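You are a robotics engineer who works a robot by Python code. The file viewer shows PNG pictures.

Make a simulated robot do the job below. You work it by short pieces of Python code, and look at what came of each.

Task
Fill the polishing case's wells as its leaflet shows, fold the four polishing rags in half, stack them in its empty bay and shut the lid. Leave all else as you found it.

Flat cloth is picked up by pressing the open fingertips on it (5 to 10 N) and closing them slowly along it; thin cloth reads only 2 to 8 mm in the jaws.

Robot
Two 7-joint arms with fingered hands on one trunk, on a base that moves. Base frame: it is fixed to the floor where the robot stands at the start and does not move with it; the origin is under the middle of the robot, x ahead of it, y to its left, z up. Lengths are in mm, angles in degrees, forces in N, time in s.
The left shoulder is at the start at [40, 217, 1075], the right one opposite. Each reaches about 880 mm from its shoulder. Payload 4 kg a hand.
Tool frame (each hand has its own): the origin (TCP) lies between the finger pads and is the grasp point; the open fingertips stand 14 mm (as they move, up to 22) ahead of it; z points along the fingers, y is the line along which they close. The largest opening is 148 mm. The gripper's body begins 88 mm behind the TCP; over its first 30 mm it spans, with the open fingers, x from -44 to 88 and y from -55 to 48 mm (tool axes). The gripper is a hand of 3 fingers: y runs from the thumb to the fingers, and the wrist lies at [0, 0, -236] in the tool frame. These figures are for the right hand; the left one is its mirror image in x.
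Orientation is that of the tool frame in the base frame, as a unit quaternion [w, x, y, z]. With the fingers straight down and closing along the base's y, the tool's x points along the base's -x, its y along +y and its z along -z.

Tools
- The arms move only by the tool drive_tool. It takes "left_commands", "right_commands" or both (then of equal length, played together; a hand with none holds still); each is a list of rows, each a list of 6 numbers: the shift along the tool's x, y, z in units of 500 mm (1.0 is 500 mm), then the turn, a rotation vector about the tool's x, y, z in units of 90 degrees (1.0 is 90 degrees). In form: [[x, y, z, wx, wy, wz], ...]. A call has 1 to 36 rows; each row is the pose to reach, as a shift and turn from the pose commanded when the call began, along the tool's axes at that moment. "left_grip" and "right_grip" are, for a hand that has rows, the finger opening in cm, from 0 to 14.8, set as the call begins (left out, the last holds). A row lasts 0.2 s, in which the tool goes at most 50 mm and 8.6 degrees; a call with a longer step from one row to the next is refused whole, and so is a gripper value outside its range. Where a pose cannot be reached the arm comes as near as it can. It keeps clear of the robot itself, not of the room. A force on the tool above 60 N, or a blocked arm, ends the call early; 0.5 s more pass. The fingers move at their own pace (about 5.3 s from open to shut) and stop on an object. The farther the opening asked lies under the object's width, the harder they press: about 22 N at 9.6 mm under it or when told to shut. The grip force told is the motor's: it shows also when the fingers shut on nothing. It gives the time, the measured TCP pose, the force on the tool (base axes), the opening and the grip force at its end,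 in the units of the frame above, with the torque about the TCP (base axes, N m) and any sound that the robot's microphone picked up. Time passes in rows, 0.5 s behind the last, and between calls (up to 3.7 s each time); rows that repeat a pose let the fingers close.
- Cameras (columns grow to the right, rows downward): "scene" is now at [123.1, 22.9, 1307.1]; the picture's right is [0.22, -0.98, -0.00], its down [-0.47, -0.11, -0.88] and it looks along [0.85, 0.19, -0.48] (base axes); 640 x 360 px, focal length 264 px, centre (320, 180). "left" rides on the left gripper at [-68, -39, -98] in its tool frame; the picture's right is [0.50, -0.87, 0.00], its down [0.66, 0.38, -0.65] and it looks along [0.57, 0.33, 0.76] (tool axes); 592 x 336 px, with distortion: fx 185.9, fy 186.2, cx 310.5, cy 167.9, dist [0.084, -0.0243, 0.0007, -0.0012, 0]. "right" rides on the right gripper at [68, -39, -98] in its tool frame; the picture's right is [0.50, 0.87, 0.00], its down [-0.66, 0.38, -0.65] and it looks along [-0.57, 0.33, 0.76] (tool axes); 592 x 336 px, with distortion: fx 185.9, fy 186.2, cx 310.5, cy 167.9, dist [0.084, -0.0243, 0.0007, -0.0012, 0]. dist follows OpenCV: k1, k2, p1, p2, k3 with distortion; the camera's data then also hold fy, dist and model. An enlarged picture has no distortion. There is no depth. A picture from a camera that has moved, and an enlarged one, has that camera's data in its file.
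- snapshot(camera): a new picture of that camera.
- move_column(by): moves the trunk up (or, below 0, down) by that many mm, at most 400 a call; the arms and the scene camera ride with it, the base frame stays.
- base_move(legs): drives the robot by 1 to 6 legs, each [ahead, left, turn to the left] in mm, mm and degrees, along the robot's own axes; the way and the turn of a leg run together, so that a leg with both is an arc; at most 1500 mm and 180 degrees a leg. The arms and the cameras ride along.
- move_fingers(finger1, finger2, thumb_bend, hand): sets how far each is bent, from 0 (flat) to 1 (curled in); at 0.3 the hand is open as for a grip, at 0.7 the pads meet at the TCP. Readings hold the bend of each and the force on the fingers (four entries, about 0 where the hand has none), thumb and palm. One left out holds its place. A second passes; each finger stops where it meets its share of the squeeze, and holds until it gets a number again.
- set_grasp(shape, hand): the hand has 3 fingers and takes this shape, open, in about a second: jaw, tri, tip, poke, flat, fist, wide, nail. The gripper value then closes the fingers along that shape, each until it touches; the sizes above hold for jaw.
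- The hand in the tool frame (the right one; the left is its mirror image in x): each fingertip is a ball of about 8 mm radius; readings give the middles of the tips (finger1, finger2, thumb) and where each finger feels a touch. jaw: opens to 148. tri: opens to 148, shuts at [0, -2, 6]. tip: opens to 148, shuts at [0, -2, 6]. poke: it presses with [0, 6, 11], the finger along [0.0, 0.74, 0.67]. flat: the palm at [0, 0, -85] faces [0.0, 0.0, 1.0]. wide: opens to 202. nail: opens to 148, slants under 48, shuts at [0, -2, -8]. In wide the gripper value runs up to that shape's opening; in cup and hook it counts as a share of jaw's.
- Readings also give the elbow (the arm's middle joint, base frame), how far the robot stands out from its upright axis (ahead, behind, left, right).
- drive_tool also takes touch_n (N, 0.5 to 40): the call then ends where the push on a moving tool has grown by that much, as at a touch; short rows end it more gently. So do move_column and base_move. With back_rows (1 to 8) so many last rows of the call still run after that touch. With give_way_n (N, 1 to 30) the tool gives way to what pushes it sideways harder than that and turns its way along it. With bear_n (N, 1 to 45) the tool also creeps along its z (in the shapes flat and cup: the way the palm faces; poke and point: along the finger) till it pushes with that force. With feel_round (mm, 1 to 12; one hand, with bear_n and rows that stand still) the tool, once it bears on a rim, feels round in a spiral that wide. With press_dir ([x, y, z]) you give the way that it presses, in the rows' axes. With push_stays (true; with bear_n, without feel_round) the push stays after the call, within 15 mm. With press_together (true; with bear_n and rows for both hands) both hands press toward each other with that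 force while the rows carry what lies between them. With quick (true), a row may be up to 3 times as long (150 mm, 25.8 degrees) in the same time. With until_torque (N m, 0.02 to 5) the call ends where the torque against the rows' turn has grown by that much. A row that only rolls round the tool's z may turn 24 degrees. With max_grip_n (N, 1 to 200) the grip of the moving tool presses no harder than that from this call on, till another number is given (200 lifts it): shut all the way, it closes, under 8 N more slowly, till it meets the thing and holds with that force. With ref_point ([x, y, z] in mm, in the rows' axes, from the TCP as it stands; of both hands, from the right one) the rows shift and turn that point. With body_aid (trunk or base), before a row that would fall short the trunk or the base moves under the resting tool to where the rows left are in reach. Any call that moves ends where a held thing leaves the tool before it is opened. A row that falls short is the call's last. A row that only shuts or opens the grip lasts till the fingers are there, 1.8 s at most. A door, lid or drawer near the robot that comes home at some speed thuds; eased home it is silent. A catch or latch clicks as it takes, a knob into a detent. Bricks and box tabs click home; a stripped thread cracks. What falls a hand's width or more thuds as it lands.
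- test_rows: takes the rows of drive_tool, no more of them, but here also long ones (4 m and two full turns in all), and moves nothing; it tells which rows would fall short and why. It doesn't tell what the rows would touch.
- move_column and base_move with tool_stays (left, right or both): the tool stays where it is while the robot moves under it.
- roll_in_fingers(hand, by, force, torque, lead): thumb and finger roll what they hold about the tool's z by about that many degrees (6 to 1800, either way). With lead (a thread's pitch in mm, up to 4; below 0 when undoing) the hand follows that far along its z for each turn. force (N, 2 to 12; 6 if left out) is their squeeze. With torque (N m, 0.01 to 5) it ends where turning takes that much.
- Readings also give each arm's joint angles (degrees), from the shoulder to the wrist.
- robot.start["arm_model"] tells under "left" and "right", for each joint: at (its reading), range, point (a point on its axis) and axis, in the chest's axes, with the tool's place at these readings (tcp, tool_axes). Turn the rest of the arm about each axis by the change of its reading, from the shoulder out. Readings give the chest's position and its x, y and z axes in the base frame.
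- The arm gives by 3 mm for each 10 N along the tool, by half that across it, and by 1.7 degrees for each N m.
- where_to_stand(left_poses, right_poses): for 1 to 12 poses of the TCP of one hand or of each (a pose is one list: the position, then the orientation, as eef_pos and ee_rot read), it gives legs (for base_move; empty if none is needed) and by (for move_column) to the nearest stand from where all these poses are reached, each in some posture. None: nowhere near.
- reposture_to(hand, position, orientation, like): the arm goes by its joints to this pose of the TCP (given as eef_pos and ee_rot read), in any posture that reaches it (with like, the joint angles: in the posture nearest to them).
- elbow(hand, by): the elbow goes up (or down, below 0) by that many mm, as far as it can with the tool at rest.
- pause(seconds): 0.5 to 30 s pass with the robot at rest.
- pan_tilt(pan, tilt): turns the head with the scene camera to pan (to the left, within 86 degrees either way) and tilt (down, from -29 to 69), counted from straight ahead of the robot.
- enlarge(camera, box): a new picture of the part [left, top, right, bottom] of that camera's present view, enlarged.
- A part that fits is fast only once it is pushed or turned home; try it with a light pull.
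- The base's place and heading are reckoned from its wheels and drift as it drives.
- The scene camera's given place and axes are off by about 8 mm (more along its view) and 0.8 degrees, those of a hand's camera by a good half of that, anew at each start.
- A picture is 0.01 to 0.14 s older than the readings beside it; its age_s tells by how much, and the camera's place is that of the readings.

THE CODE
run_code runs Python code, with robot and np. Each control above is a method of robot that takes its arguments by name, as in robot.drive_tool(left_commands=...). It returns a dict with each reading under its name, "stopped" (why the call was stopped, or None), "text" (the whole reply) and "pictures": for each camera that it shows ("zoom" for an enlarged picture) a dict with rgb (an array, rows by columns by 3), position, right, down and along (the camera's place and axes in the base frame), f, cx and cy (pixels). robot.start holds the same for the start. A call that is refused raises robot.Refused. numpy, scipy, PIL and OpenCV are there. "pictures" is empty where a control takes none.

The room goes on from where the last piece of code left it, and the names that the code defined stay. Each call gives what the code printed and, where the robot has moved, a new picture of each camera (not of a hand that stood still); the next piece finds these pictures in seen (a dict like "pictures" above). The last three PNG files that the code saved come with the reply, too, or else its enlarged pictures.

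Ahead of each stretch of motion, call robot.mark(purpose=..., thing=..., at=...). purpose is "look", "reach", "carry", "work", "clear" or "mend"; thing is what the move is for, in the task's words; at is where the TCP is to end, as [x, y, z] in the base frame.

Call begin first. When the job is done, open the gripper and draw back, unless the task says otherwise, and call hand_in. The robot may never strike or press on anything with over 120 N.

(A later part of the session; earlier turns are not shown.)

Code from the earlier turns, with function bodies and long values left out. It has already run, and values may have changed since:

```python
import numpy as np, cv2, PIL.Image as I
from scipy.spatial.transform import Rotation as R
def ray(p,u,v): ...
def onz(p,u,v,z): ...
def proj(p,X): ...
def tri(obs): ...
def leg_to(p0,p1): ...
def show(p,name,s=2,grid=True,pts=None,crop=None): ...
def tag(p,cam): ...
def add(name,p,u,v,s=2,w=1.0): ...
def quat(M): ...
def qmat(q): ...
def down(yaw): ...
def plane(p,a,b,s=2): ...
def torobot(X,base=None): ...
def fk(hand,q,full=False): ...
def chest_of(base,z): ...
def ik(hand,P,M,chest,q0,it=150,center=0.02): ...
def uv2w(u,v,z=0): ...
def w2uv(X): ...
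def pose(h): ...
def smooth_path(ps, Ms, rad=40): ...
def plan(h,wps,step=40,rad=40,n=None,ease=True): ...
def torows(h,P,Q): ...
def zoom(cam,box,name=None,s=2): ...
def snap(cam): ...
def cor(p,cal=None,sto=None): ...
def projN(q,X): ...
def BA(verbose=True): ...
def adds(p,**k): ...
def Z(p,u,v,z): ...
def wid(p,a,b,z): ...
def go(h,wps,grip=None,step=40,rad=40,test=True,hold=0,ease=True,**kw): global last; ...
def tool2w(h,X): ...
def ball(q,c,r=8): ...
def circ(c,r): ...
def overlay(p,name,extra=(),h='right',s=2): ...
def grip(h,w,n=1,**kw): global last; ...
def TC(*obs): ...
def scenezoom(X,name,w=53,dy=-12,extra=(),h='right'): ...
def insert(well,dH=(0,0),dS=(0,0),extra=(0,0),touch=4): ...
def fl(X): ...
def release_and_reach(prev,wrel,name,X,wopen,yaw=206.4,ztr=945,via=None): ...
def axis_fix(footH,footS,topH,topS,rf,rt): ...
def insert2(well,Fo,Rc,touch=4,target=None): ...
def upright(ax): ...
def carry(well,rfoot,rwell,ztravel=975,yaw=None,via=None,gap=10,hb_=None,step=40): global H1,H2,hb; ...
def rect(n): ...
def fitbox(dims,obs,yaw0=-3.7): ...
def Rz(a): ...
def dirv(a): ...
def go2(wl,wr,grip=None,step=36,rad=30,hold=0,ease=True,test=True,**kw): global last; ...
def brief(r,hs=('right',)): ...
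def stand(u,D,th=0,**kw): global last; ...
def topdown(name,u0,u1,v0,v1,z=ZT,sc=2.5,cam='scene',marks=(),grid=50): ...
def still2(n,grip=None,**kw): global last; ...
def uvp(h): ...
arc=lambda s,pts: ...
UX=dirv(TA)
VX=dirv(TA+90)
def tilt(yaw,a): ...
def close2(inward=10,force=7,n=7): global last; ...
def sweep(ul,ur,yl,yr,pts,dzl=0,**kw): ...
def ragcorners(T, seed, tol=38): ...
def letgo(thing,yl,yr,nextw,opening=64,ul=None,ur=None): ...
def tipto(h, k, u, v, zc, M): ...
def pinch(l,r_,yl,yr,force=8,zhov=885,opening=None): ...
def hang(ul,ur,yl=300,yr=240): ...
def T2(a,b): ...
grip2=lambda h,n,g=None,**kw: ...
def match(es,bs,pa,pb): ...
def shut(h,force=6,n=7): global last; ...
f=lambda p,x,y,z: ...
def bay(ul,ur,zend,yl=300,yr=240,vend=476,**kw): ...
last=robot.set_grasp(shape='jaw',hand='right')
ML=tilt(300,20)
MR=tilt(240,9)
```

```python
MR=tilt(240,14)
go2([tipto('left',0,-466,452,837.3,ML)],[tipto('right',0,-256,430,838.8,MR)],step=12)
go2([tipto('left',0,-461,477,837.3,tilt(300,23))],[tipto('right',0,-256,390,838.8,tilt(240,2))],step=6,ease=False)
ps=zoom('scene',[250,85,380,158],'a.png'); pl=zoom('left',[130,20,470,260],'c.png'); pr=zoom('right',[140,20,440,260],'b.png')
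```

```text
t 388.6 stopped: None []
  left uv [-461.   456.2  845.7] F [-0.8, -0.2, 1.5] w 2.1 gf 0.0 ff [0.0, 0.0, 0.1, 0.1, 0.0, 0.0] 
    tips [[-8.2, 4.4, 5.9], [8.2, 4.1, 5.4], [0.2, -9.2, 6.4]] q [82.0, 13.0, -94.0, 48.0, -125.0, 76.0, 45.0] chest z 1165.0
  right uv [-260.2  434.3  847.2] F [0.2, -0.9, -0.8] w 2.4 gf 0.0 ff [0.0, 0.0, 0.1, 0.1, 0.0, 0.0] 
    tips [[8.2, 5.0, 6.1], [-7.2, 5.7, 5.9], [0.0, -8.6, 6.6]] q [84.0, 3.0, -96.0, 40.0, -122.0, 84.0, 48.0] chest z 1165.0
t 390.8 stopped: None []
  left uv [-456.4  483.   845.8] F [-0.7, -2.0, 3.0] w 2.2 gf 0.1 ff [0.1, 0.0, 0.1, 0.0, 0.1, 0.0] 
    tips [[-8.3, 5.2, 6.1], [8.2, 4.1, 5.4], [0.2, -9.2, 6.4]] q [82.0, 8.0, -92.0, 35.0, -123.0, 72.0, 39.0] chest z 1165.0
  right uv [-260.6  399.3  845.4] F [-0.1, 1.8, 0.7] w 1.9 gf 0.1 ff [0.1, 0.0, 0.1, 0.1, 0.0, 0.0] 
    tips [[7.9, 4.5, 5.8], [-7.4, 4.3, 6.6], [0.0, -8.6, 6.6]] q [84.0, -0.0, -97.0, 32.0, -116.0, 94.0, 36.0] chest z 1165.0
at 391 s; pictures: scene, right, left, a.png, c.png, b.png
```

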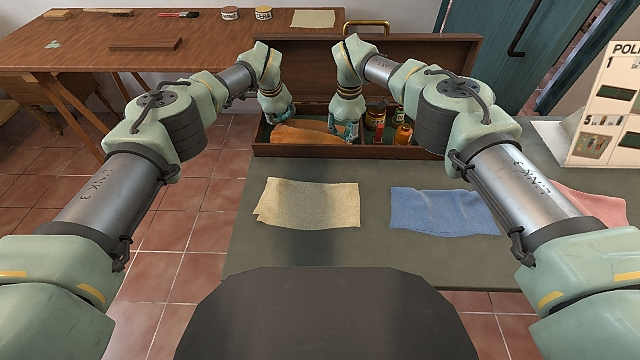

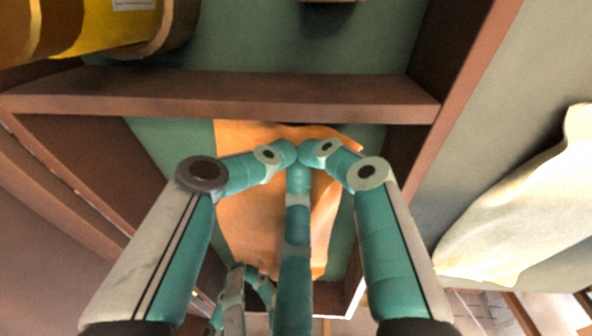

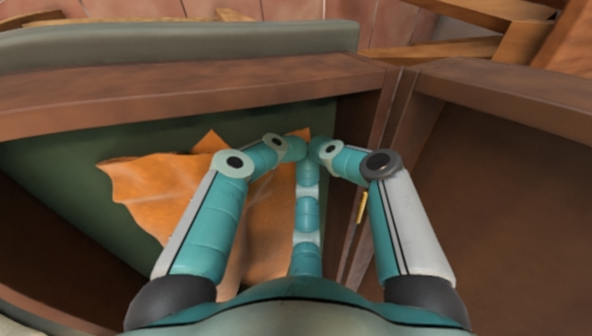

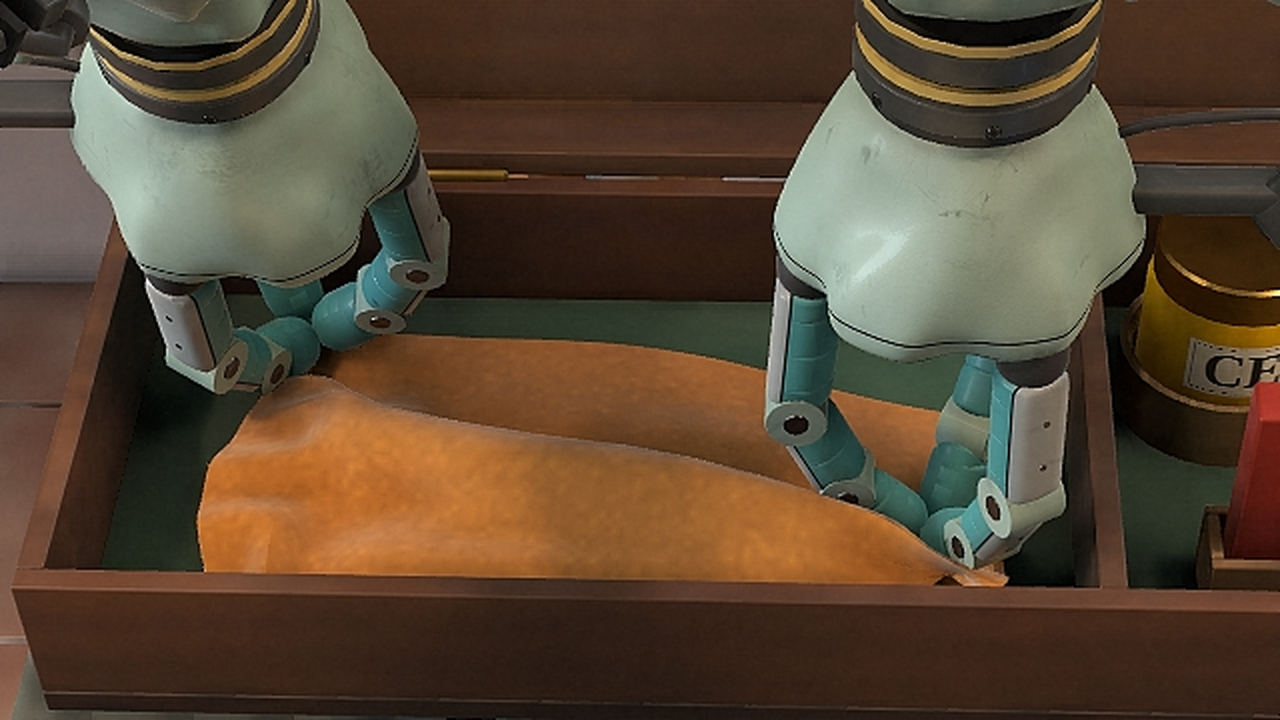

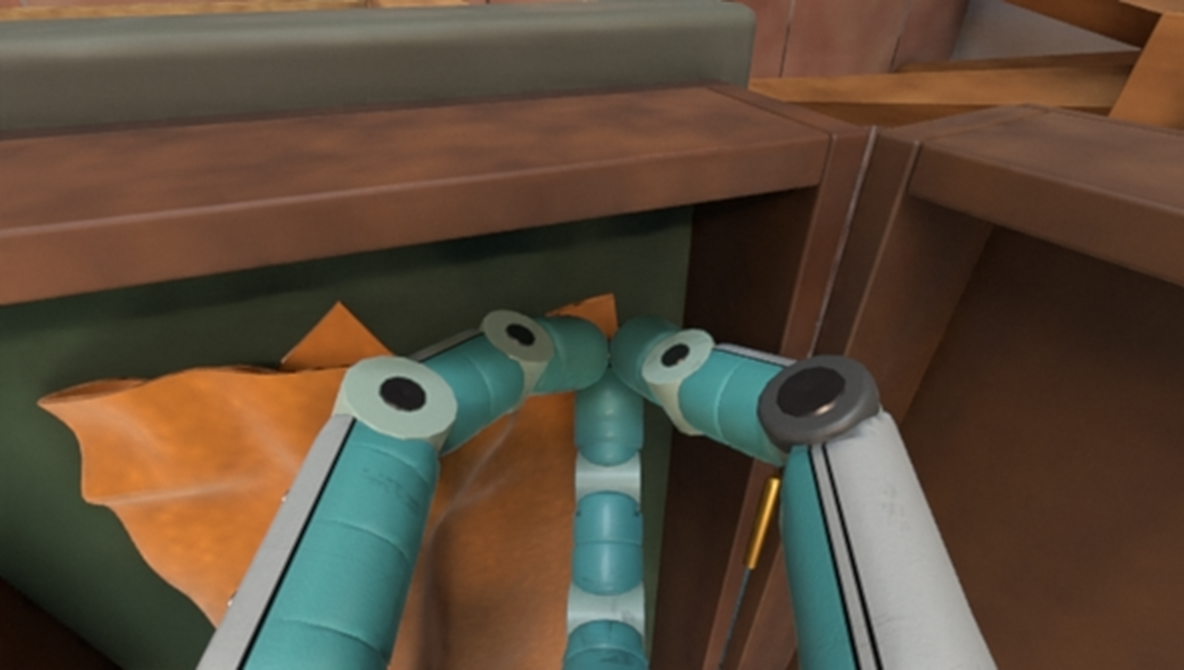

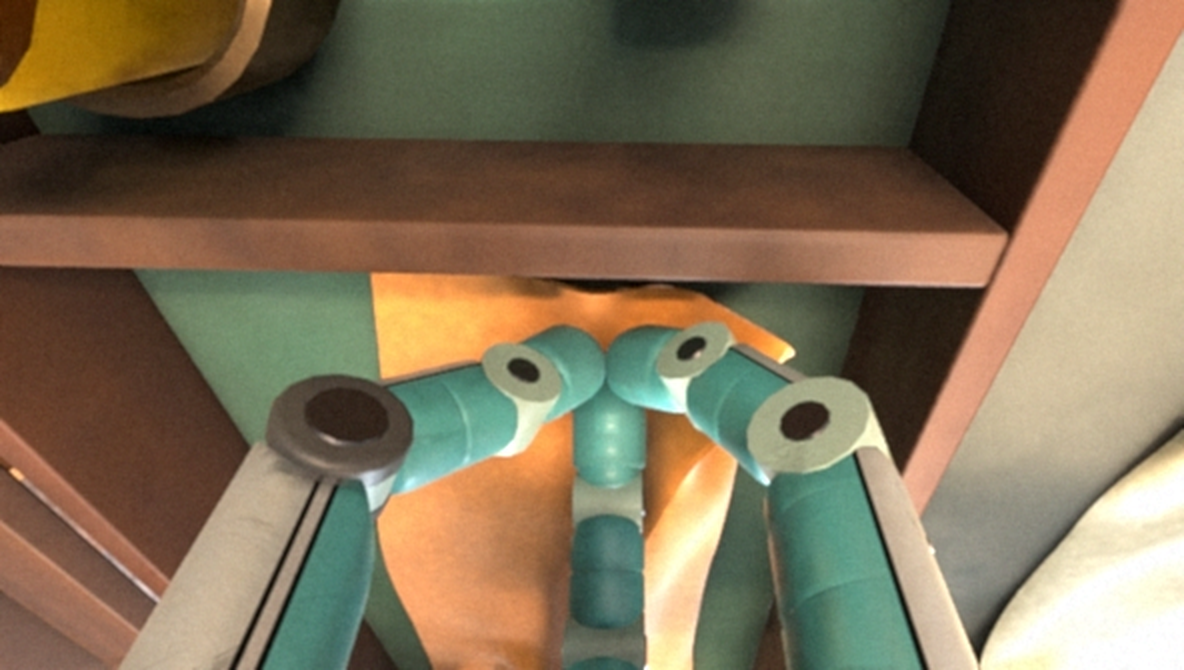

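```python
go2([(uv2w(-457,480,880),tilt(300,23)),(uv2w(-472,435,895),tilt(300,16))],[(uv2w(-261,402,880),tilt(240,4)),(uv2w(-262,430,905),tilt(240,14))],step=20,rad=15,hold=1)
td=topdown('a.png',-530,-190,320,540,z=830,sc=3.4); pl=zoom('left',[200,30,480,240],'c.png'); pr=zoom('right',[140,30,420,240],'b.png')
```

```text
t 392.6 stopped: None []
  left uv [-471.4  433.9  893.8] F [-0.2, 0.5, -0.4] w 2.6 gf 0.0 ff [0.0, 0.0, 0.0, 0.0, 0.0, 0.0] 
    tips [[-8.3, 5.2, 6.1], [8.2, 4.1, 5.4], [0.2, -9.2, 6.4]] q [88.0, 18.0, -95.0, 56.0, -123.0, 84.0, 44.0] chest z 1164.9
  right uv [-262.2  429.1  904.5] F [-0.3, -1.2, -1.2] w 2.7 gf 0.1 ff [0.0, 0.0, 0.0, 0.1, 0.0, 0.0] 
    tips [[7.9, 4.5, 5.8], [-7.4, 5.3, 6.5], [0.0, -8.6, 6.6]] q [90.0, 5.0, -97.0, 47.0, -122.0, 89.0, 49.0] chest z 1164.9
at 393 s; pictures: scene, right, left, a.png, c.png, b.png
```

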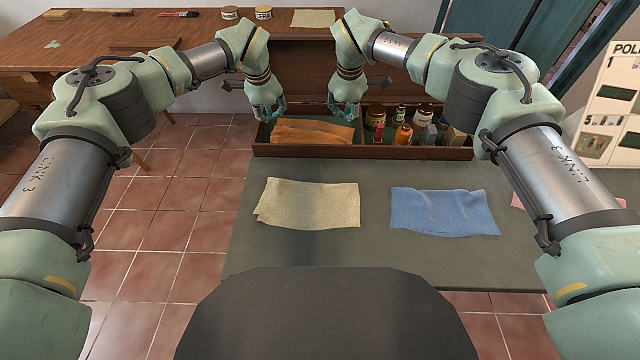

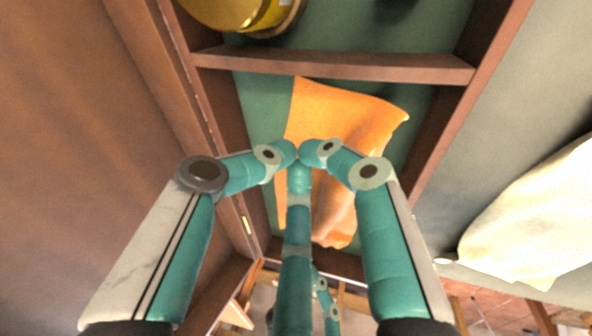

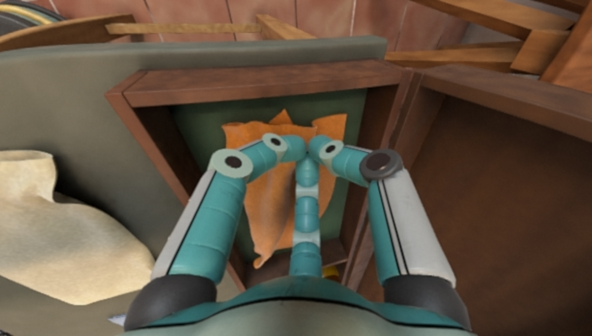

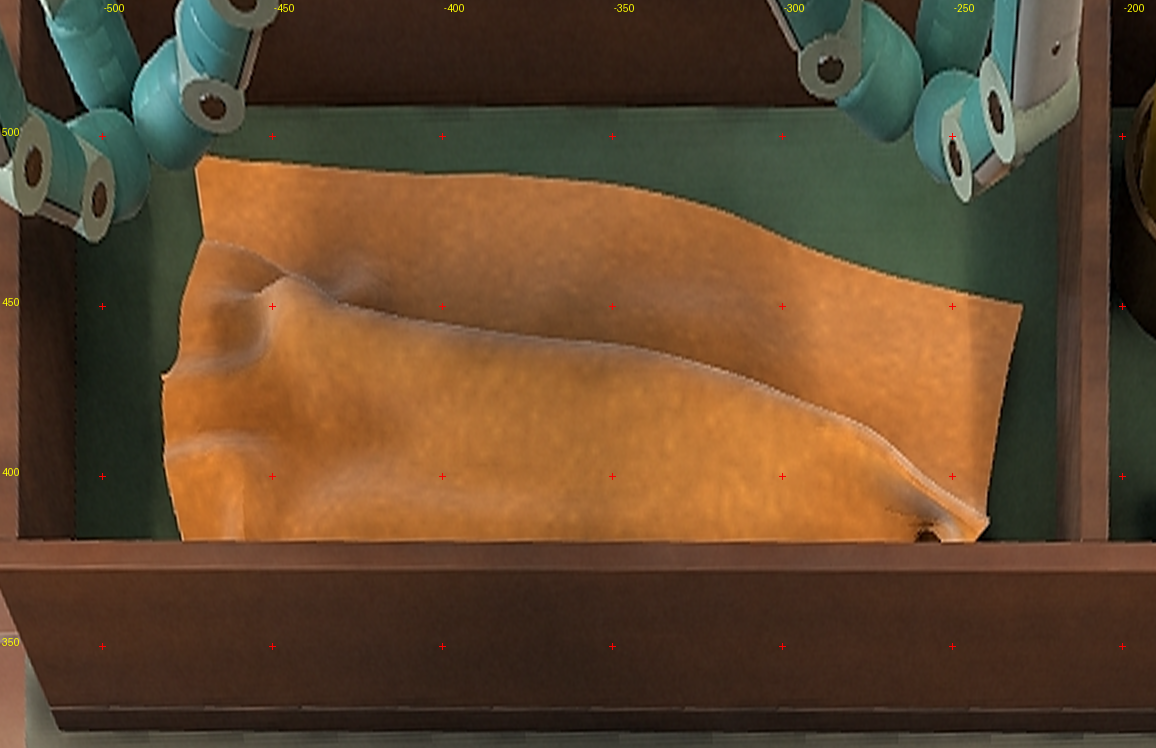

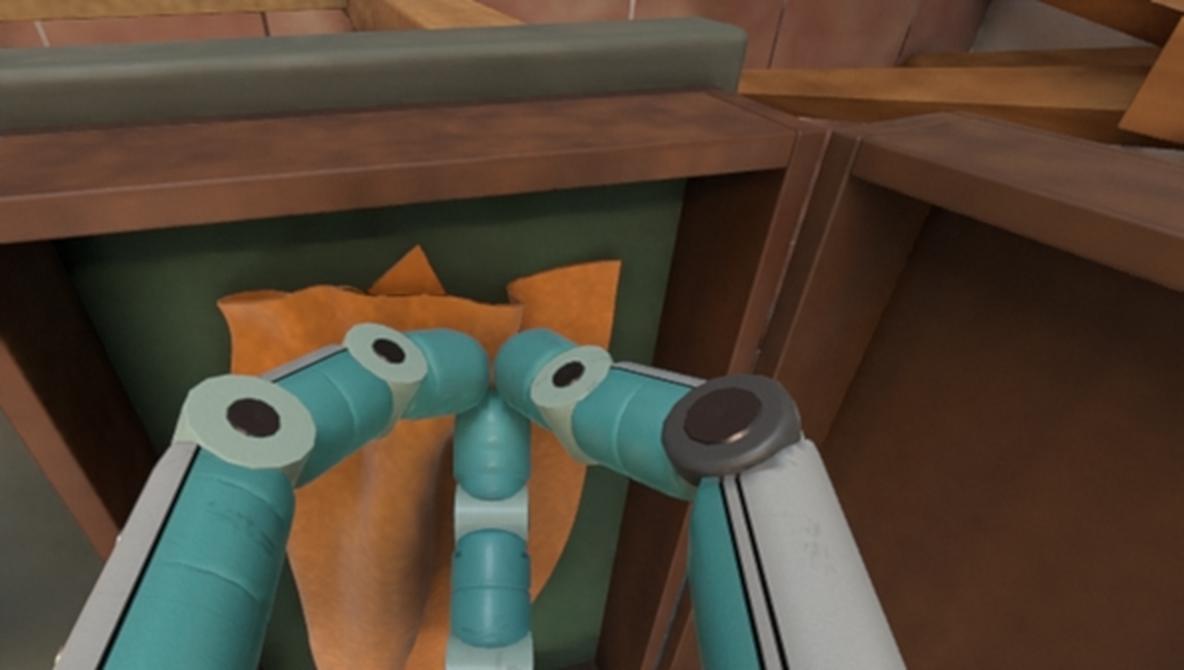

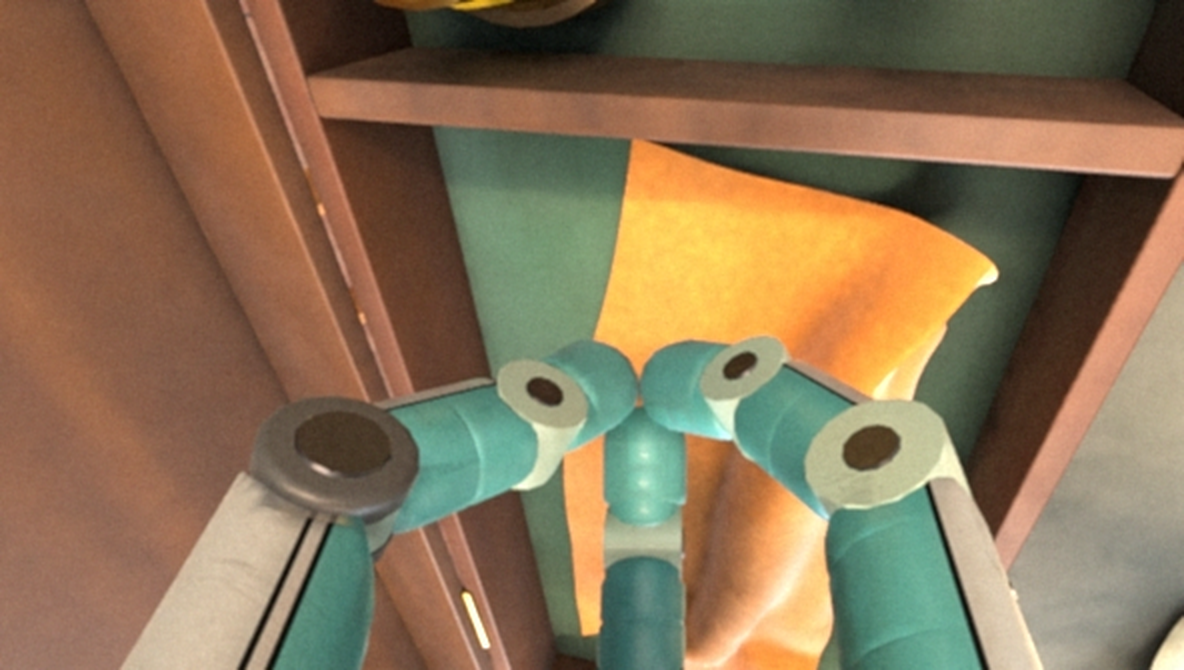

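```python
ML=tilt(300,23); MR=tilt(240,15)
go2([tipto('left',0,-461,478,868,ML),tipto('left',0,-461,477,837.2,ML)],[tipto('right',0,-254,436,868,MR),tipto('right',0,-254,436,838,MR)],step=16,rad=12)
go2([tipto('left',0,-425,452,837.8,tilt(300,20))],[tipto('right',0,-282,428,838.2,MR)],step=7,ease=False)
l,r_=uvp('left'),uvp('right')
go2([uv2w(l[0],l[1],880),(uv2w(-440,455,900),tilt(300,20))],[uv2w(r_[0],r_[1],880),(uv2w(-275,445,900),tilt(240,16))],step=20,rad=12,hold=1)
td=topdown('a.png',-530,-190,320,540,z=830,sc=3.4); pl=zoom('left',[170,30,450,240],'c.png'); pr=zoom('right',[170,30,450,240],'b.png')
```

```text
t 395.2 stopped: None []
  left uv [-456.8  483.   846.2] F [-0.1, 0.7, 1.7] w 1.9 gf 0.0 ff [0.0, 0.1, 0.0, 0.0, 0.0, 0.0] 
    tips [[-8.9, 4.1, 6.2], [8.2, 4.1, 5.4], [0.2, -9.2, 6.4]] q [82.0, 8.0, -93.0, 37.0, -124.0, 72.0, 41.0] chest z 1165.0
  right uv [-258.2  442.7  845.3] F [0.1, -0.8, -0.3] w 2.9 gf 0.1 ff [0.0, 0.0, 0.0, 0.0, 0.1, 0.0] 
    tips [[7.9, 4.5, 5.8], [-7.4, 5.3, 6.5], [0.0, -8.6, 6.6]] q [84.0, 2.0, -96.0, 39.0, -122.0, 82.0, 48.0] chest z 1165.0
t 397.2 stopped: None []
  left uv [-420.1  456.   846.2] F [-1.5, 0.2, 1.5] w 2.1 gf 0.0 ff [0.1, 0.1, 0.0, 0.0, 0.0, 0.1] 
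    tips [[-8.3, 5.4, 5.5], [7.4, 4.5, 5.6], [-0.3, -9.8, 6.4]] q [83.0, 8.0, -95.0, 45.0, -125.0, 76.0, 47.0] chest z 1165.0
  right uv [-287.4  433.5  845.9] F [0.4, -0.6, -0.8] w 2.9 gf 0.0 ff [0.1, 0.0, 0.0, 0.0, 0.1, 0.0] 
    tips [[7.9, 4.5, 5.8], [-7.4, 5.3, 6.5], [0.0, -8.6, 6.6]] q [84.0, -0.0, -97.0, 39.0, -123.0, 82.0, 50.0] chest z 1165.0
t 399.3 stopped: None []
  left uv [-440.1  455.6  899.8] F [-0.3, -0.1, -0.5] w 2.2 gf 0.0 ff [0.0, 0.0, 0.0, 0.0, 0.1, 0.1] 
    tips [[-8.3, 5.4, 5.5], [7.4, 4.5, 5.6], [-0.3, -9.8, 6.4]] q [88.0, 12.0, -95.0, 49.0, -123.0, 81.0, 45.0] chest z 1164.9
  right uv [-274.1  444.8  900.3] F [-0.3, -0.9, -1.7] w 2.9 gf 0.2 ff [0.0, 0.0, 0.1, 0.1, 0.1, 0.0] 
    tips [[7.9, 4.5, 5.8], [-7.4, 5.3, 6.5], [0.0, -8.6, 6.6]] q [89.0, 2.0, -97.0, 41.0, -122.0, 86.0, 48.0] chest z 1164.9
at 399 s; pictures: scene, right, left, a.png, c.png, b.png
```

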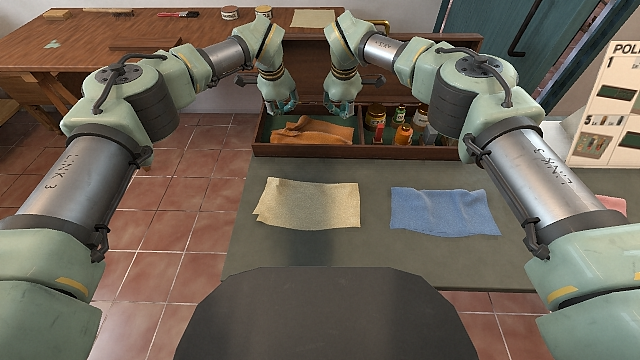

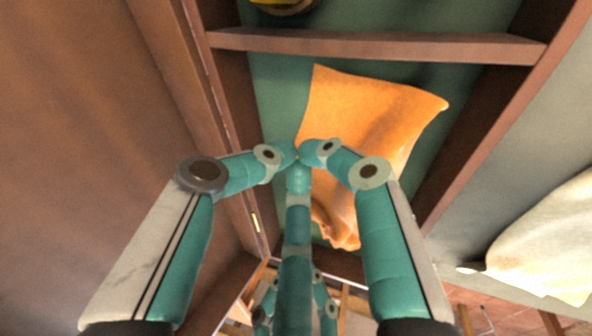

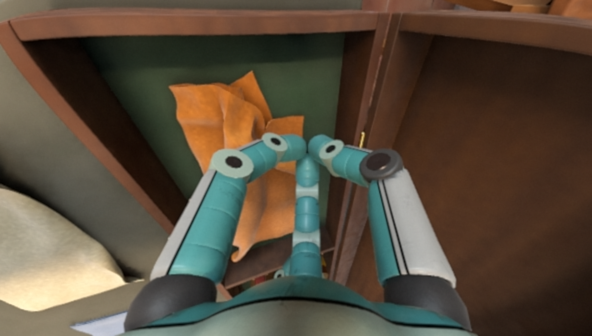

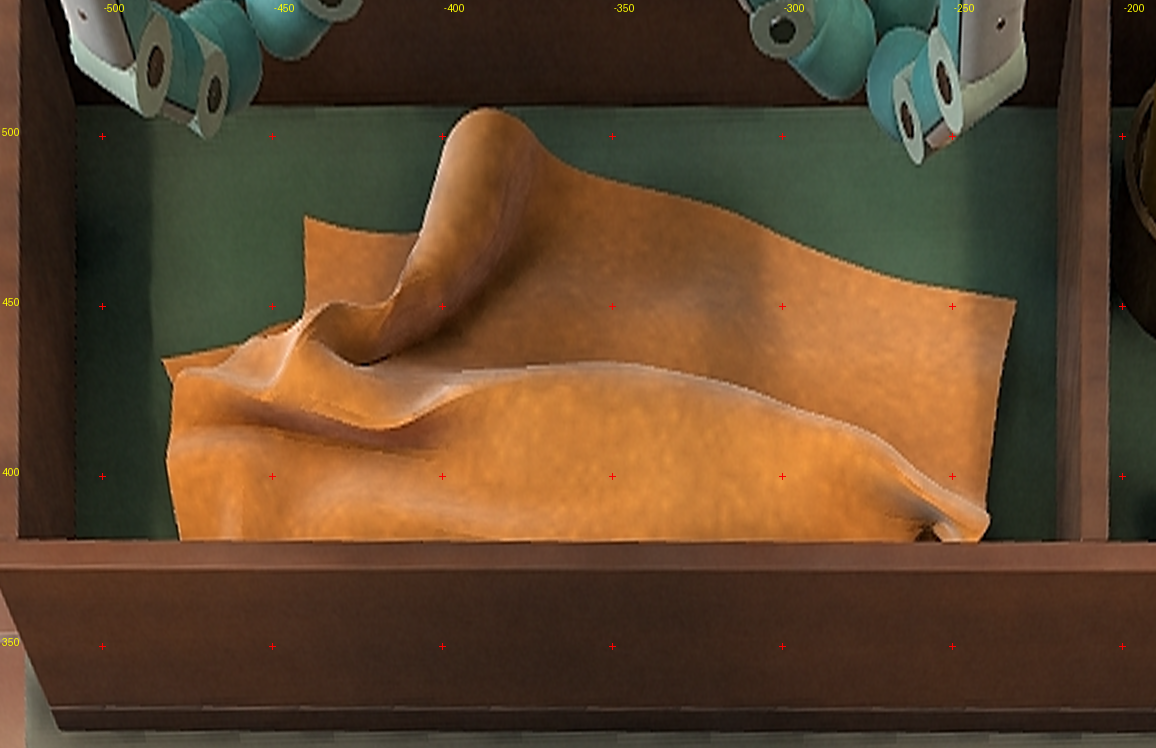

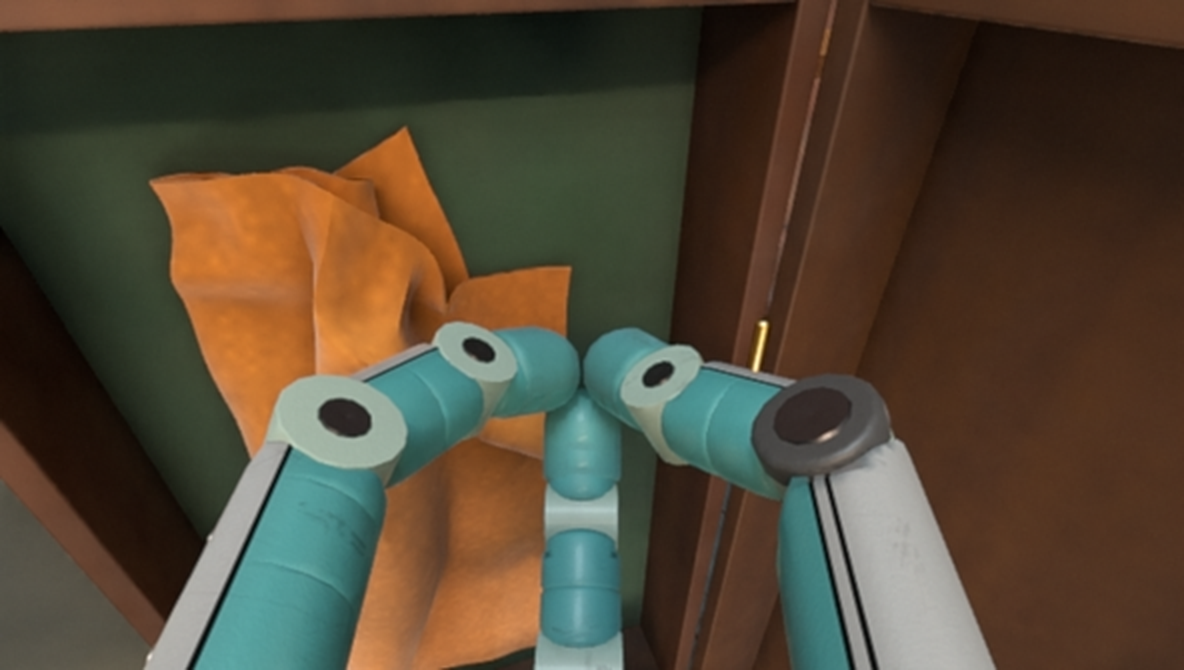

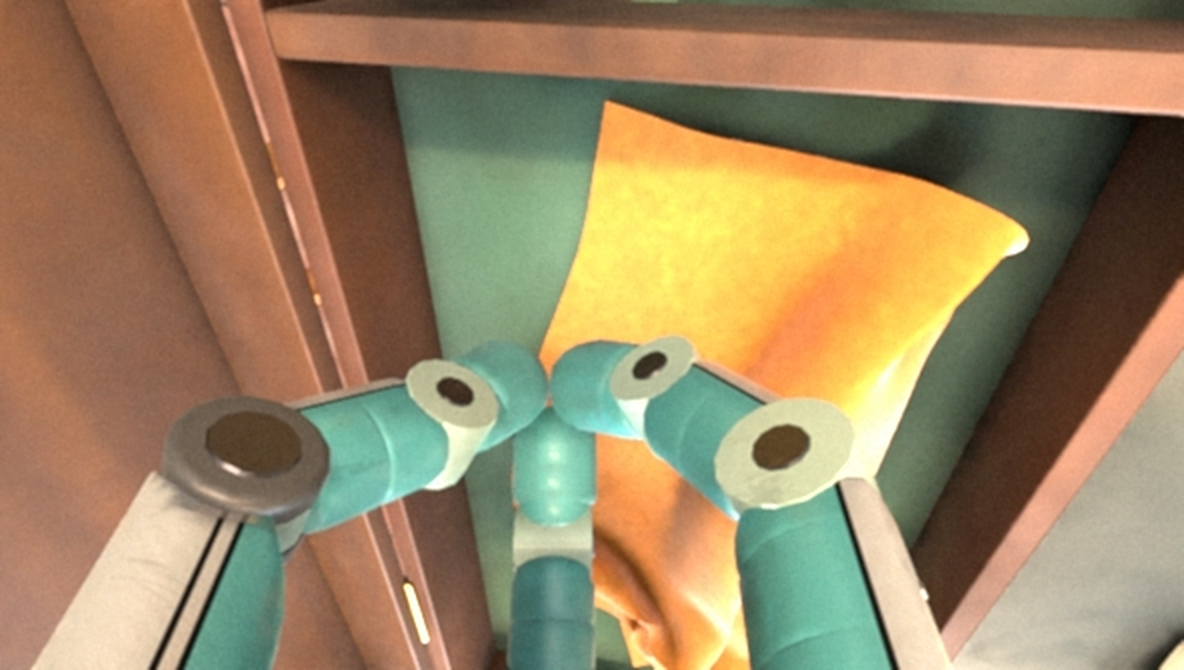

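```python
q=cor(snap('scene')); c=proj(q,uv2w(-400,455,840)); psl=zoom('scene',[c[0]-32,c[1]-19,c[0]+32,c[1]+17],'a.png')
pr=zoom('right',[265,170,385,260],'b.png'); pl=zoom('left',[235,100,355,230],'c.png')
```

```text
at 399 s; pictures: a.png, b.png, c.png
```

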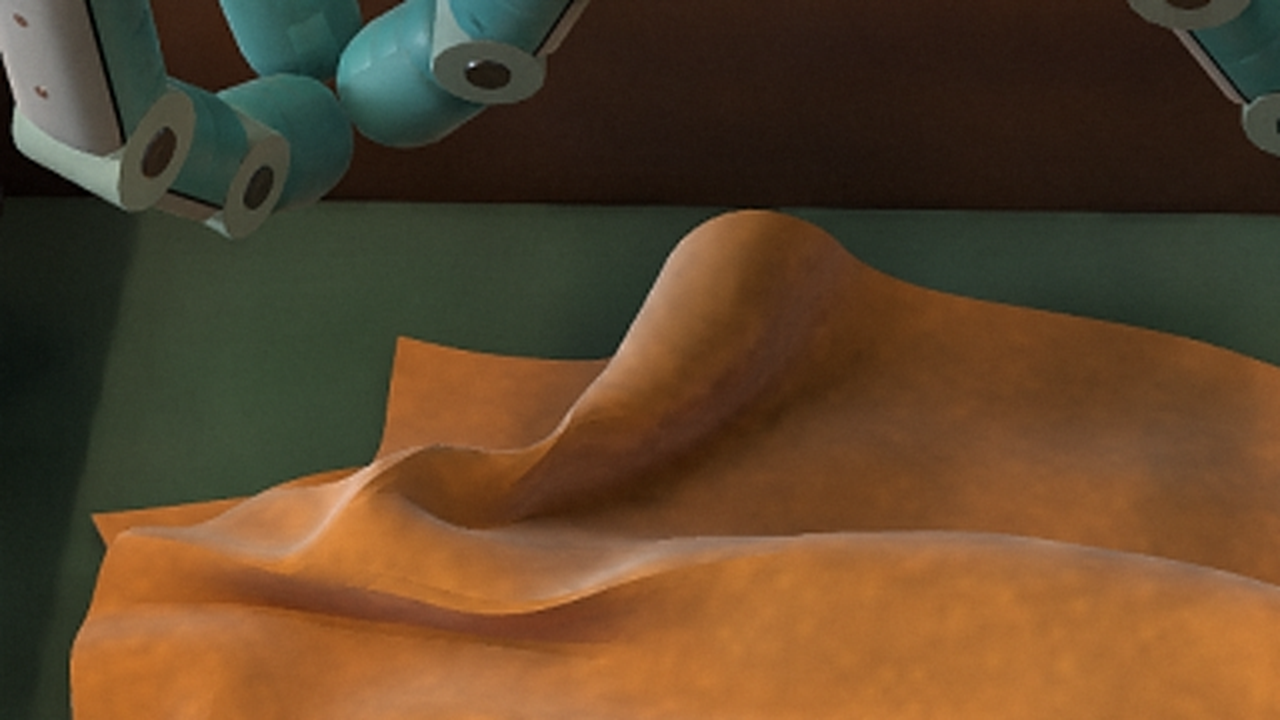

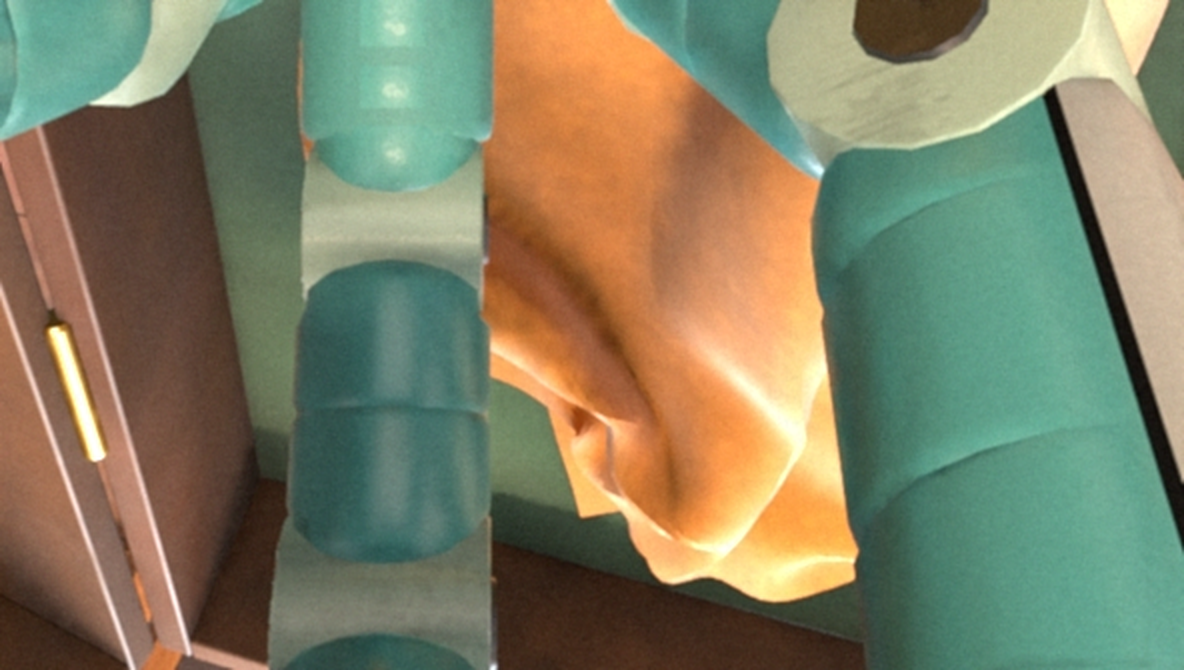

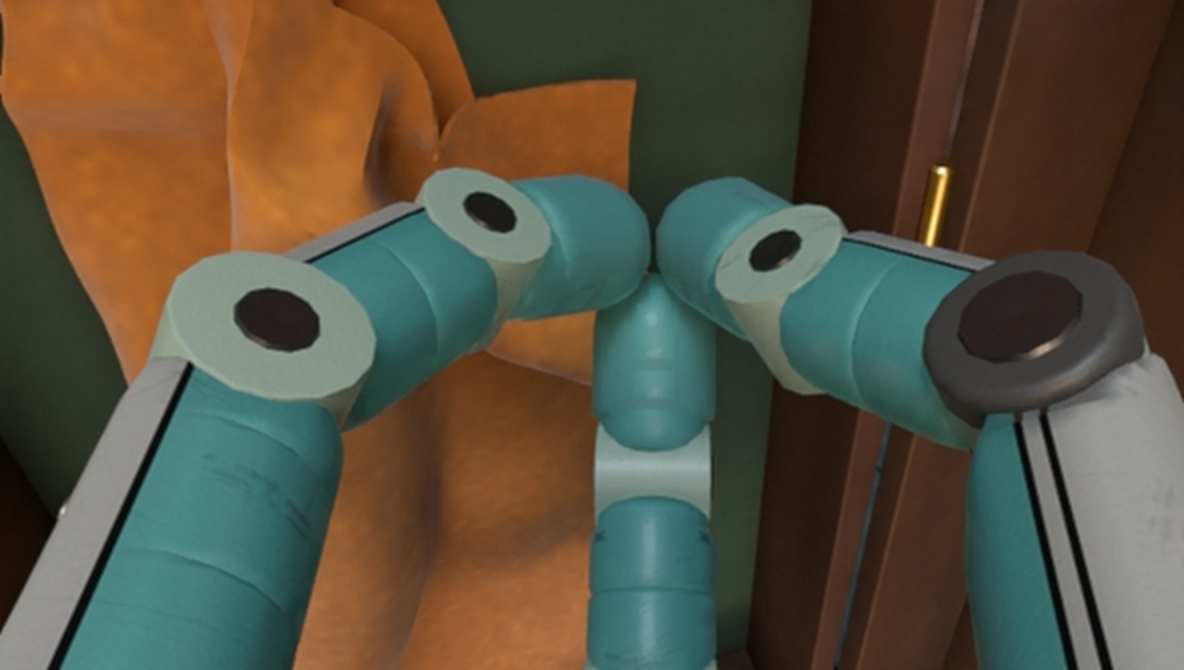

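```python
def Rz(d): return R.from_euler('z',d,degrees=True).as_matrix()
def mid2(u,v,zc,M,r):
    # TCP that puts the middle between the two fingertips (radius r) at (u,v,zc)
    return (uv2w(u,v,zc)-M@np.array([0,r/2,6.0]),M)
robot.mark(purpose="mend", thing="orange polishing rag", at=fl(uv2w(-393,472,847)))
ML=Rz(-20)@tilt(270,23)
wl=[mid2(-399,462,885,ML,24),mid2(-398,463,875,ML,24)]; wr=[(uv2w(-250,440,915),tilt(262,16))]
n=9
a={h+'_commands':torows(h,*plan(h,w,20,10,n=n)) for h,w in (('left',wl),('right',wr))}
print(robot.test_rows(**a)['text'])
last=robot.drive_tool(**a,left_grip=3.5,right_grip=4.6); brief(last,('left','right'))
psl=zoom('scene',[c[0]-45,c[1]-30,c[0]+45,c[1]+21],'a.png'); pl=zoom('left',[200,60,420,230],'c.png')
```

```text
every row is in reach
left fingertips at the last pose, as now bent (base frame): [[780.0, 50.0, 878.0], [795.0, 43.0, 878.0], [793.0, 59.0, 884.0]]
right fingertips at the last pose, as now bent (base frame): [[938.0, 4.0, 908.0], [922.0, 6.0, 908.0], [933.0, 18.0, 911.0]]
t 401.9 stopped: None []
  left uv [-394.2  472.8  884.8] F [-0.6, 0.2, -0.1] w 34.2 gf 0.0 ff [0.0, 0.1, 0.0, 0.0, 0.0, 0.0] 
    tips [[-21.7, 12.6, 6.2], [22.0, 11.9, 5.8], [0.7, -25.1, 6.6]] q [86.0, 7.0, -94.0, 41.0, -114.0, 72.0, -6.0] chest z 1162.7
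  right uv [-249.7  439.4  914.8] F [-0.1, -0.4, -1.3] w 44.8 gf 0.0 ff [0.1, 0.0, 0.0, 0.1, 0.0, 0.1] 
    tips [[27.1, 14.2, 6.1], [-27.2, 15.7, 6.1], [0.1, -31.1, 5.9]] q [91.0, 7.0, -98.0, 49.0, -121.0, 87.0, 28.0] chest z 1162.7
at 402 s; pictures: scene, right, left, a.png, c.png
```

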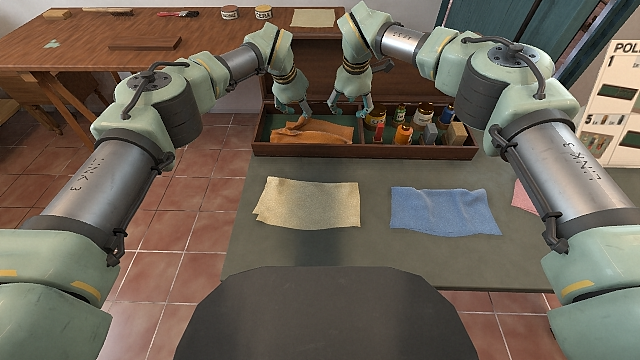

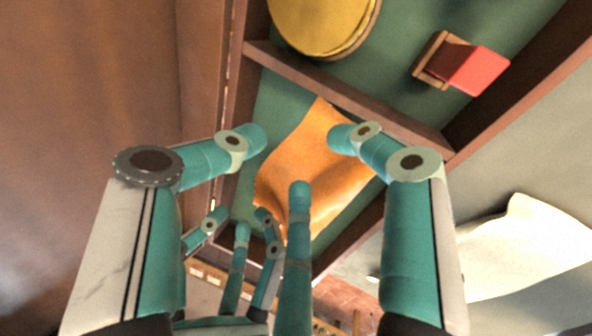

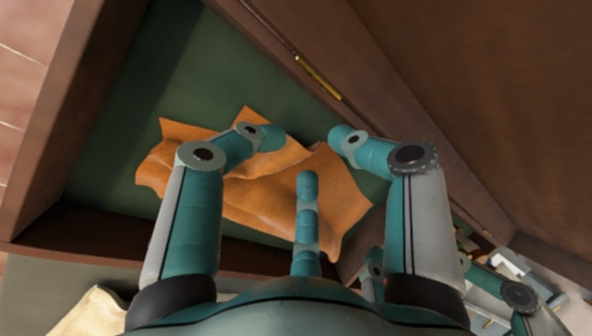

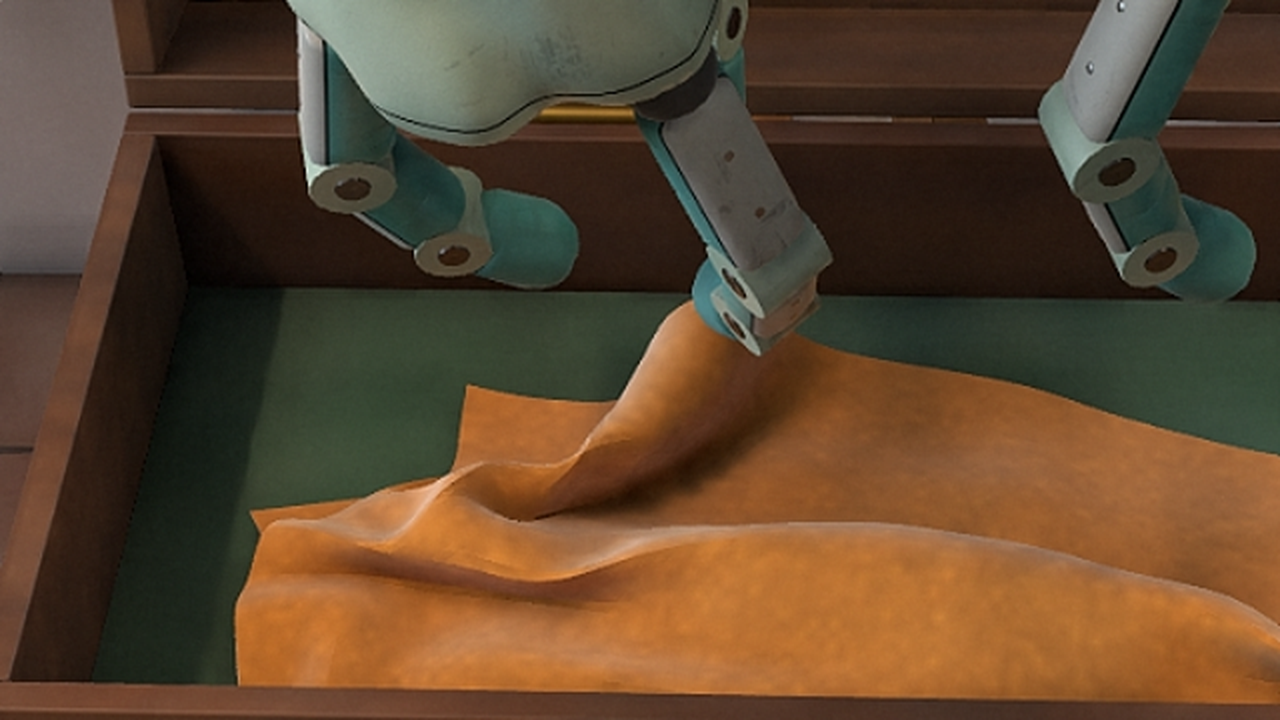

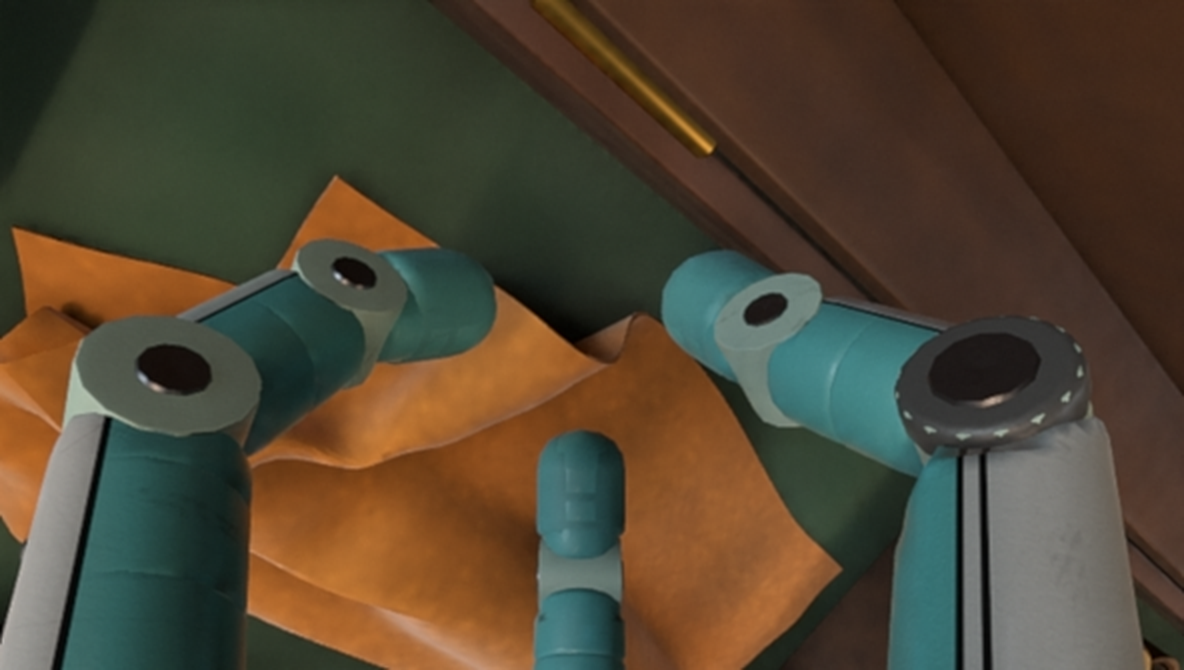

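```python
for z in (846,852,857): print(z,f(pl,612,362,z),f(pl,500,420,z),f(pl,360,467,z), f(psl,720,300,z),f(psl,590,440,z))
print('foot',f(pl,640,315,829),f(pl,500,290,830))
```

```text
846 [-369.4  473.5  846. ] [-384.4  448.3  846. ] [-405.8  423.8  846. ] [-384.   486.5  846. ] [-408.2  440.   846. ]
852 [-373.   474.3  852. ] [-387.4  450.2  852. ] [-407.9  426.7  852. ] [-383.1  479.   852. ] [-407.   433.1  852. ]
857 [-376.  475.  857.] [-389.9  451.7  857. ] [-409.7  429.   857. ] [-382.3  472.8  857. ] [-406.1  427.3  857. ]
foot [-360.7  485.1  829. ] [-395.9  471.5  830. ]
at 402 s; pictures: none, as the robot has not moved
```

```python
go('left',[mid2(-387,461,866,ML,25),mid2(-387,461,838,ML,25)],step=12,rad=8)
grip('left',0,3,max_grip_n=20)
if last['stopped']: grip('left',0,3,max_grip_n=20)
psl=zoom('scene',[c[0]-45,c[1]-30,c[0]+45,c[1]+21],'a.png'); pl=zoom('left',[200,60,420,230],'c.png')
```

```text
t 403.2 stopped: None []
  left uv [-384.8  470.   849. ] F [-0.7, 0.0, 0.3] w 34.2 gf 0.1 ff [0.0, 0.0, 0.1, 0.1, 0.0, 0.0] 
    tips [[-21.7, 12.6, 6.2], [22.0, 11.9, 5.8], [0.7, -25.1, 6.6]] q [83.0, 6.0, -94.0, 40.0, -115.0, 68.0, -4.0] chest z 1162.7
t 406.3 stopped: None []
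  left uv [-384.5  469.5  849. ] F [0.4, 0.2, 0.7] w 0.0 gf 19.8 ff [0.1, 0.1, 0.1, 0.0, 0.0, 0.0] 
    tips [[-5.4, 1.6, 7.8], [6.6, 7.1, 8.0], [-0.5, -5.9, 6.8]] q [83.0, 6.0, -94.0, 40.0, -115.0, 68.0, -4.0] chest z 1162.7
at 406 s; pictures: scene, left, a.png, c.png
```

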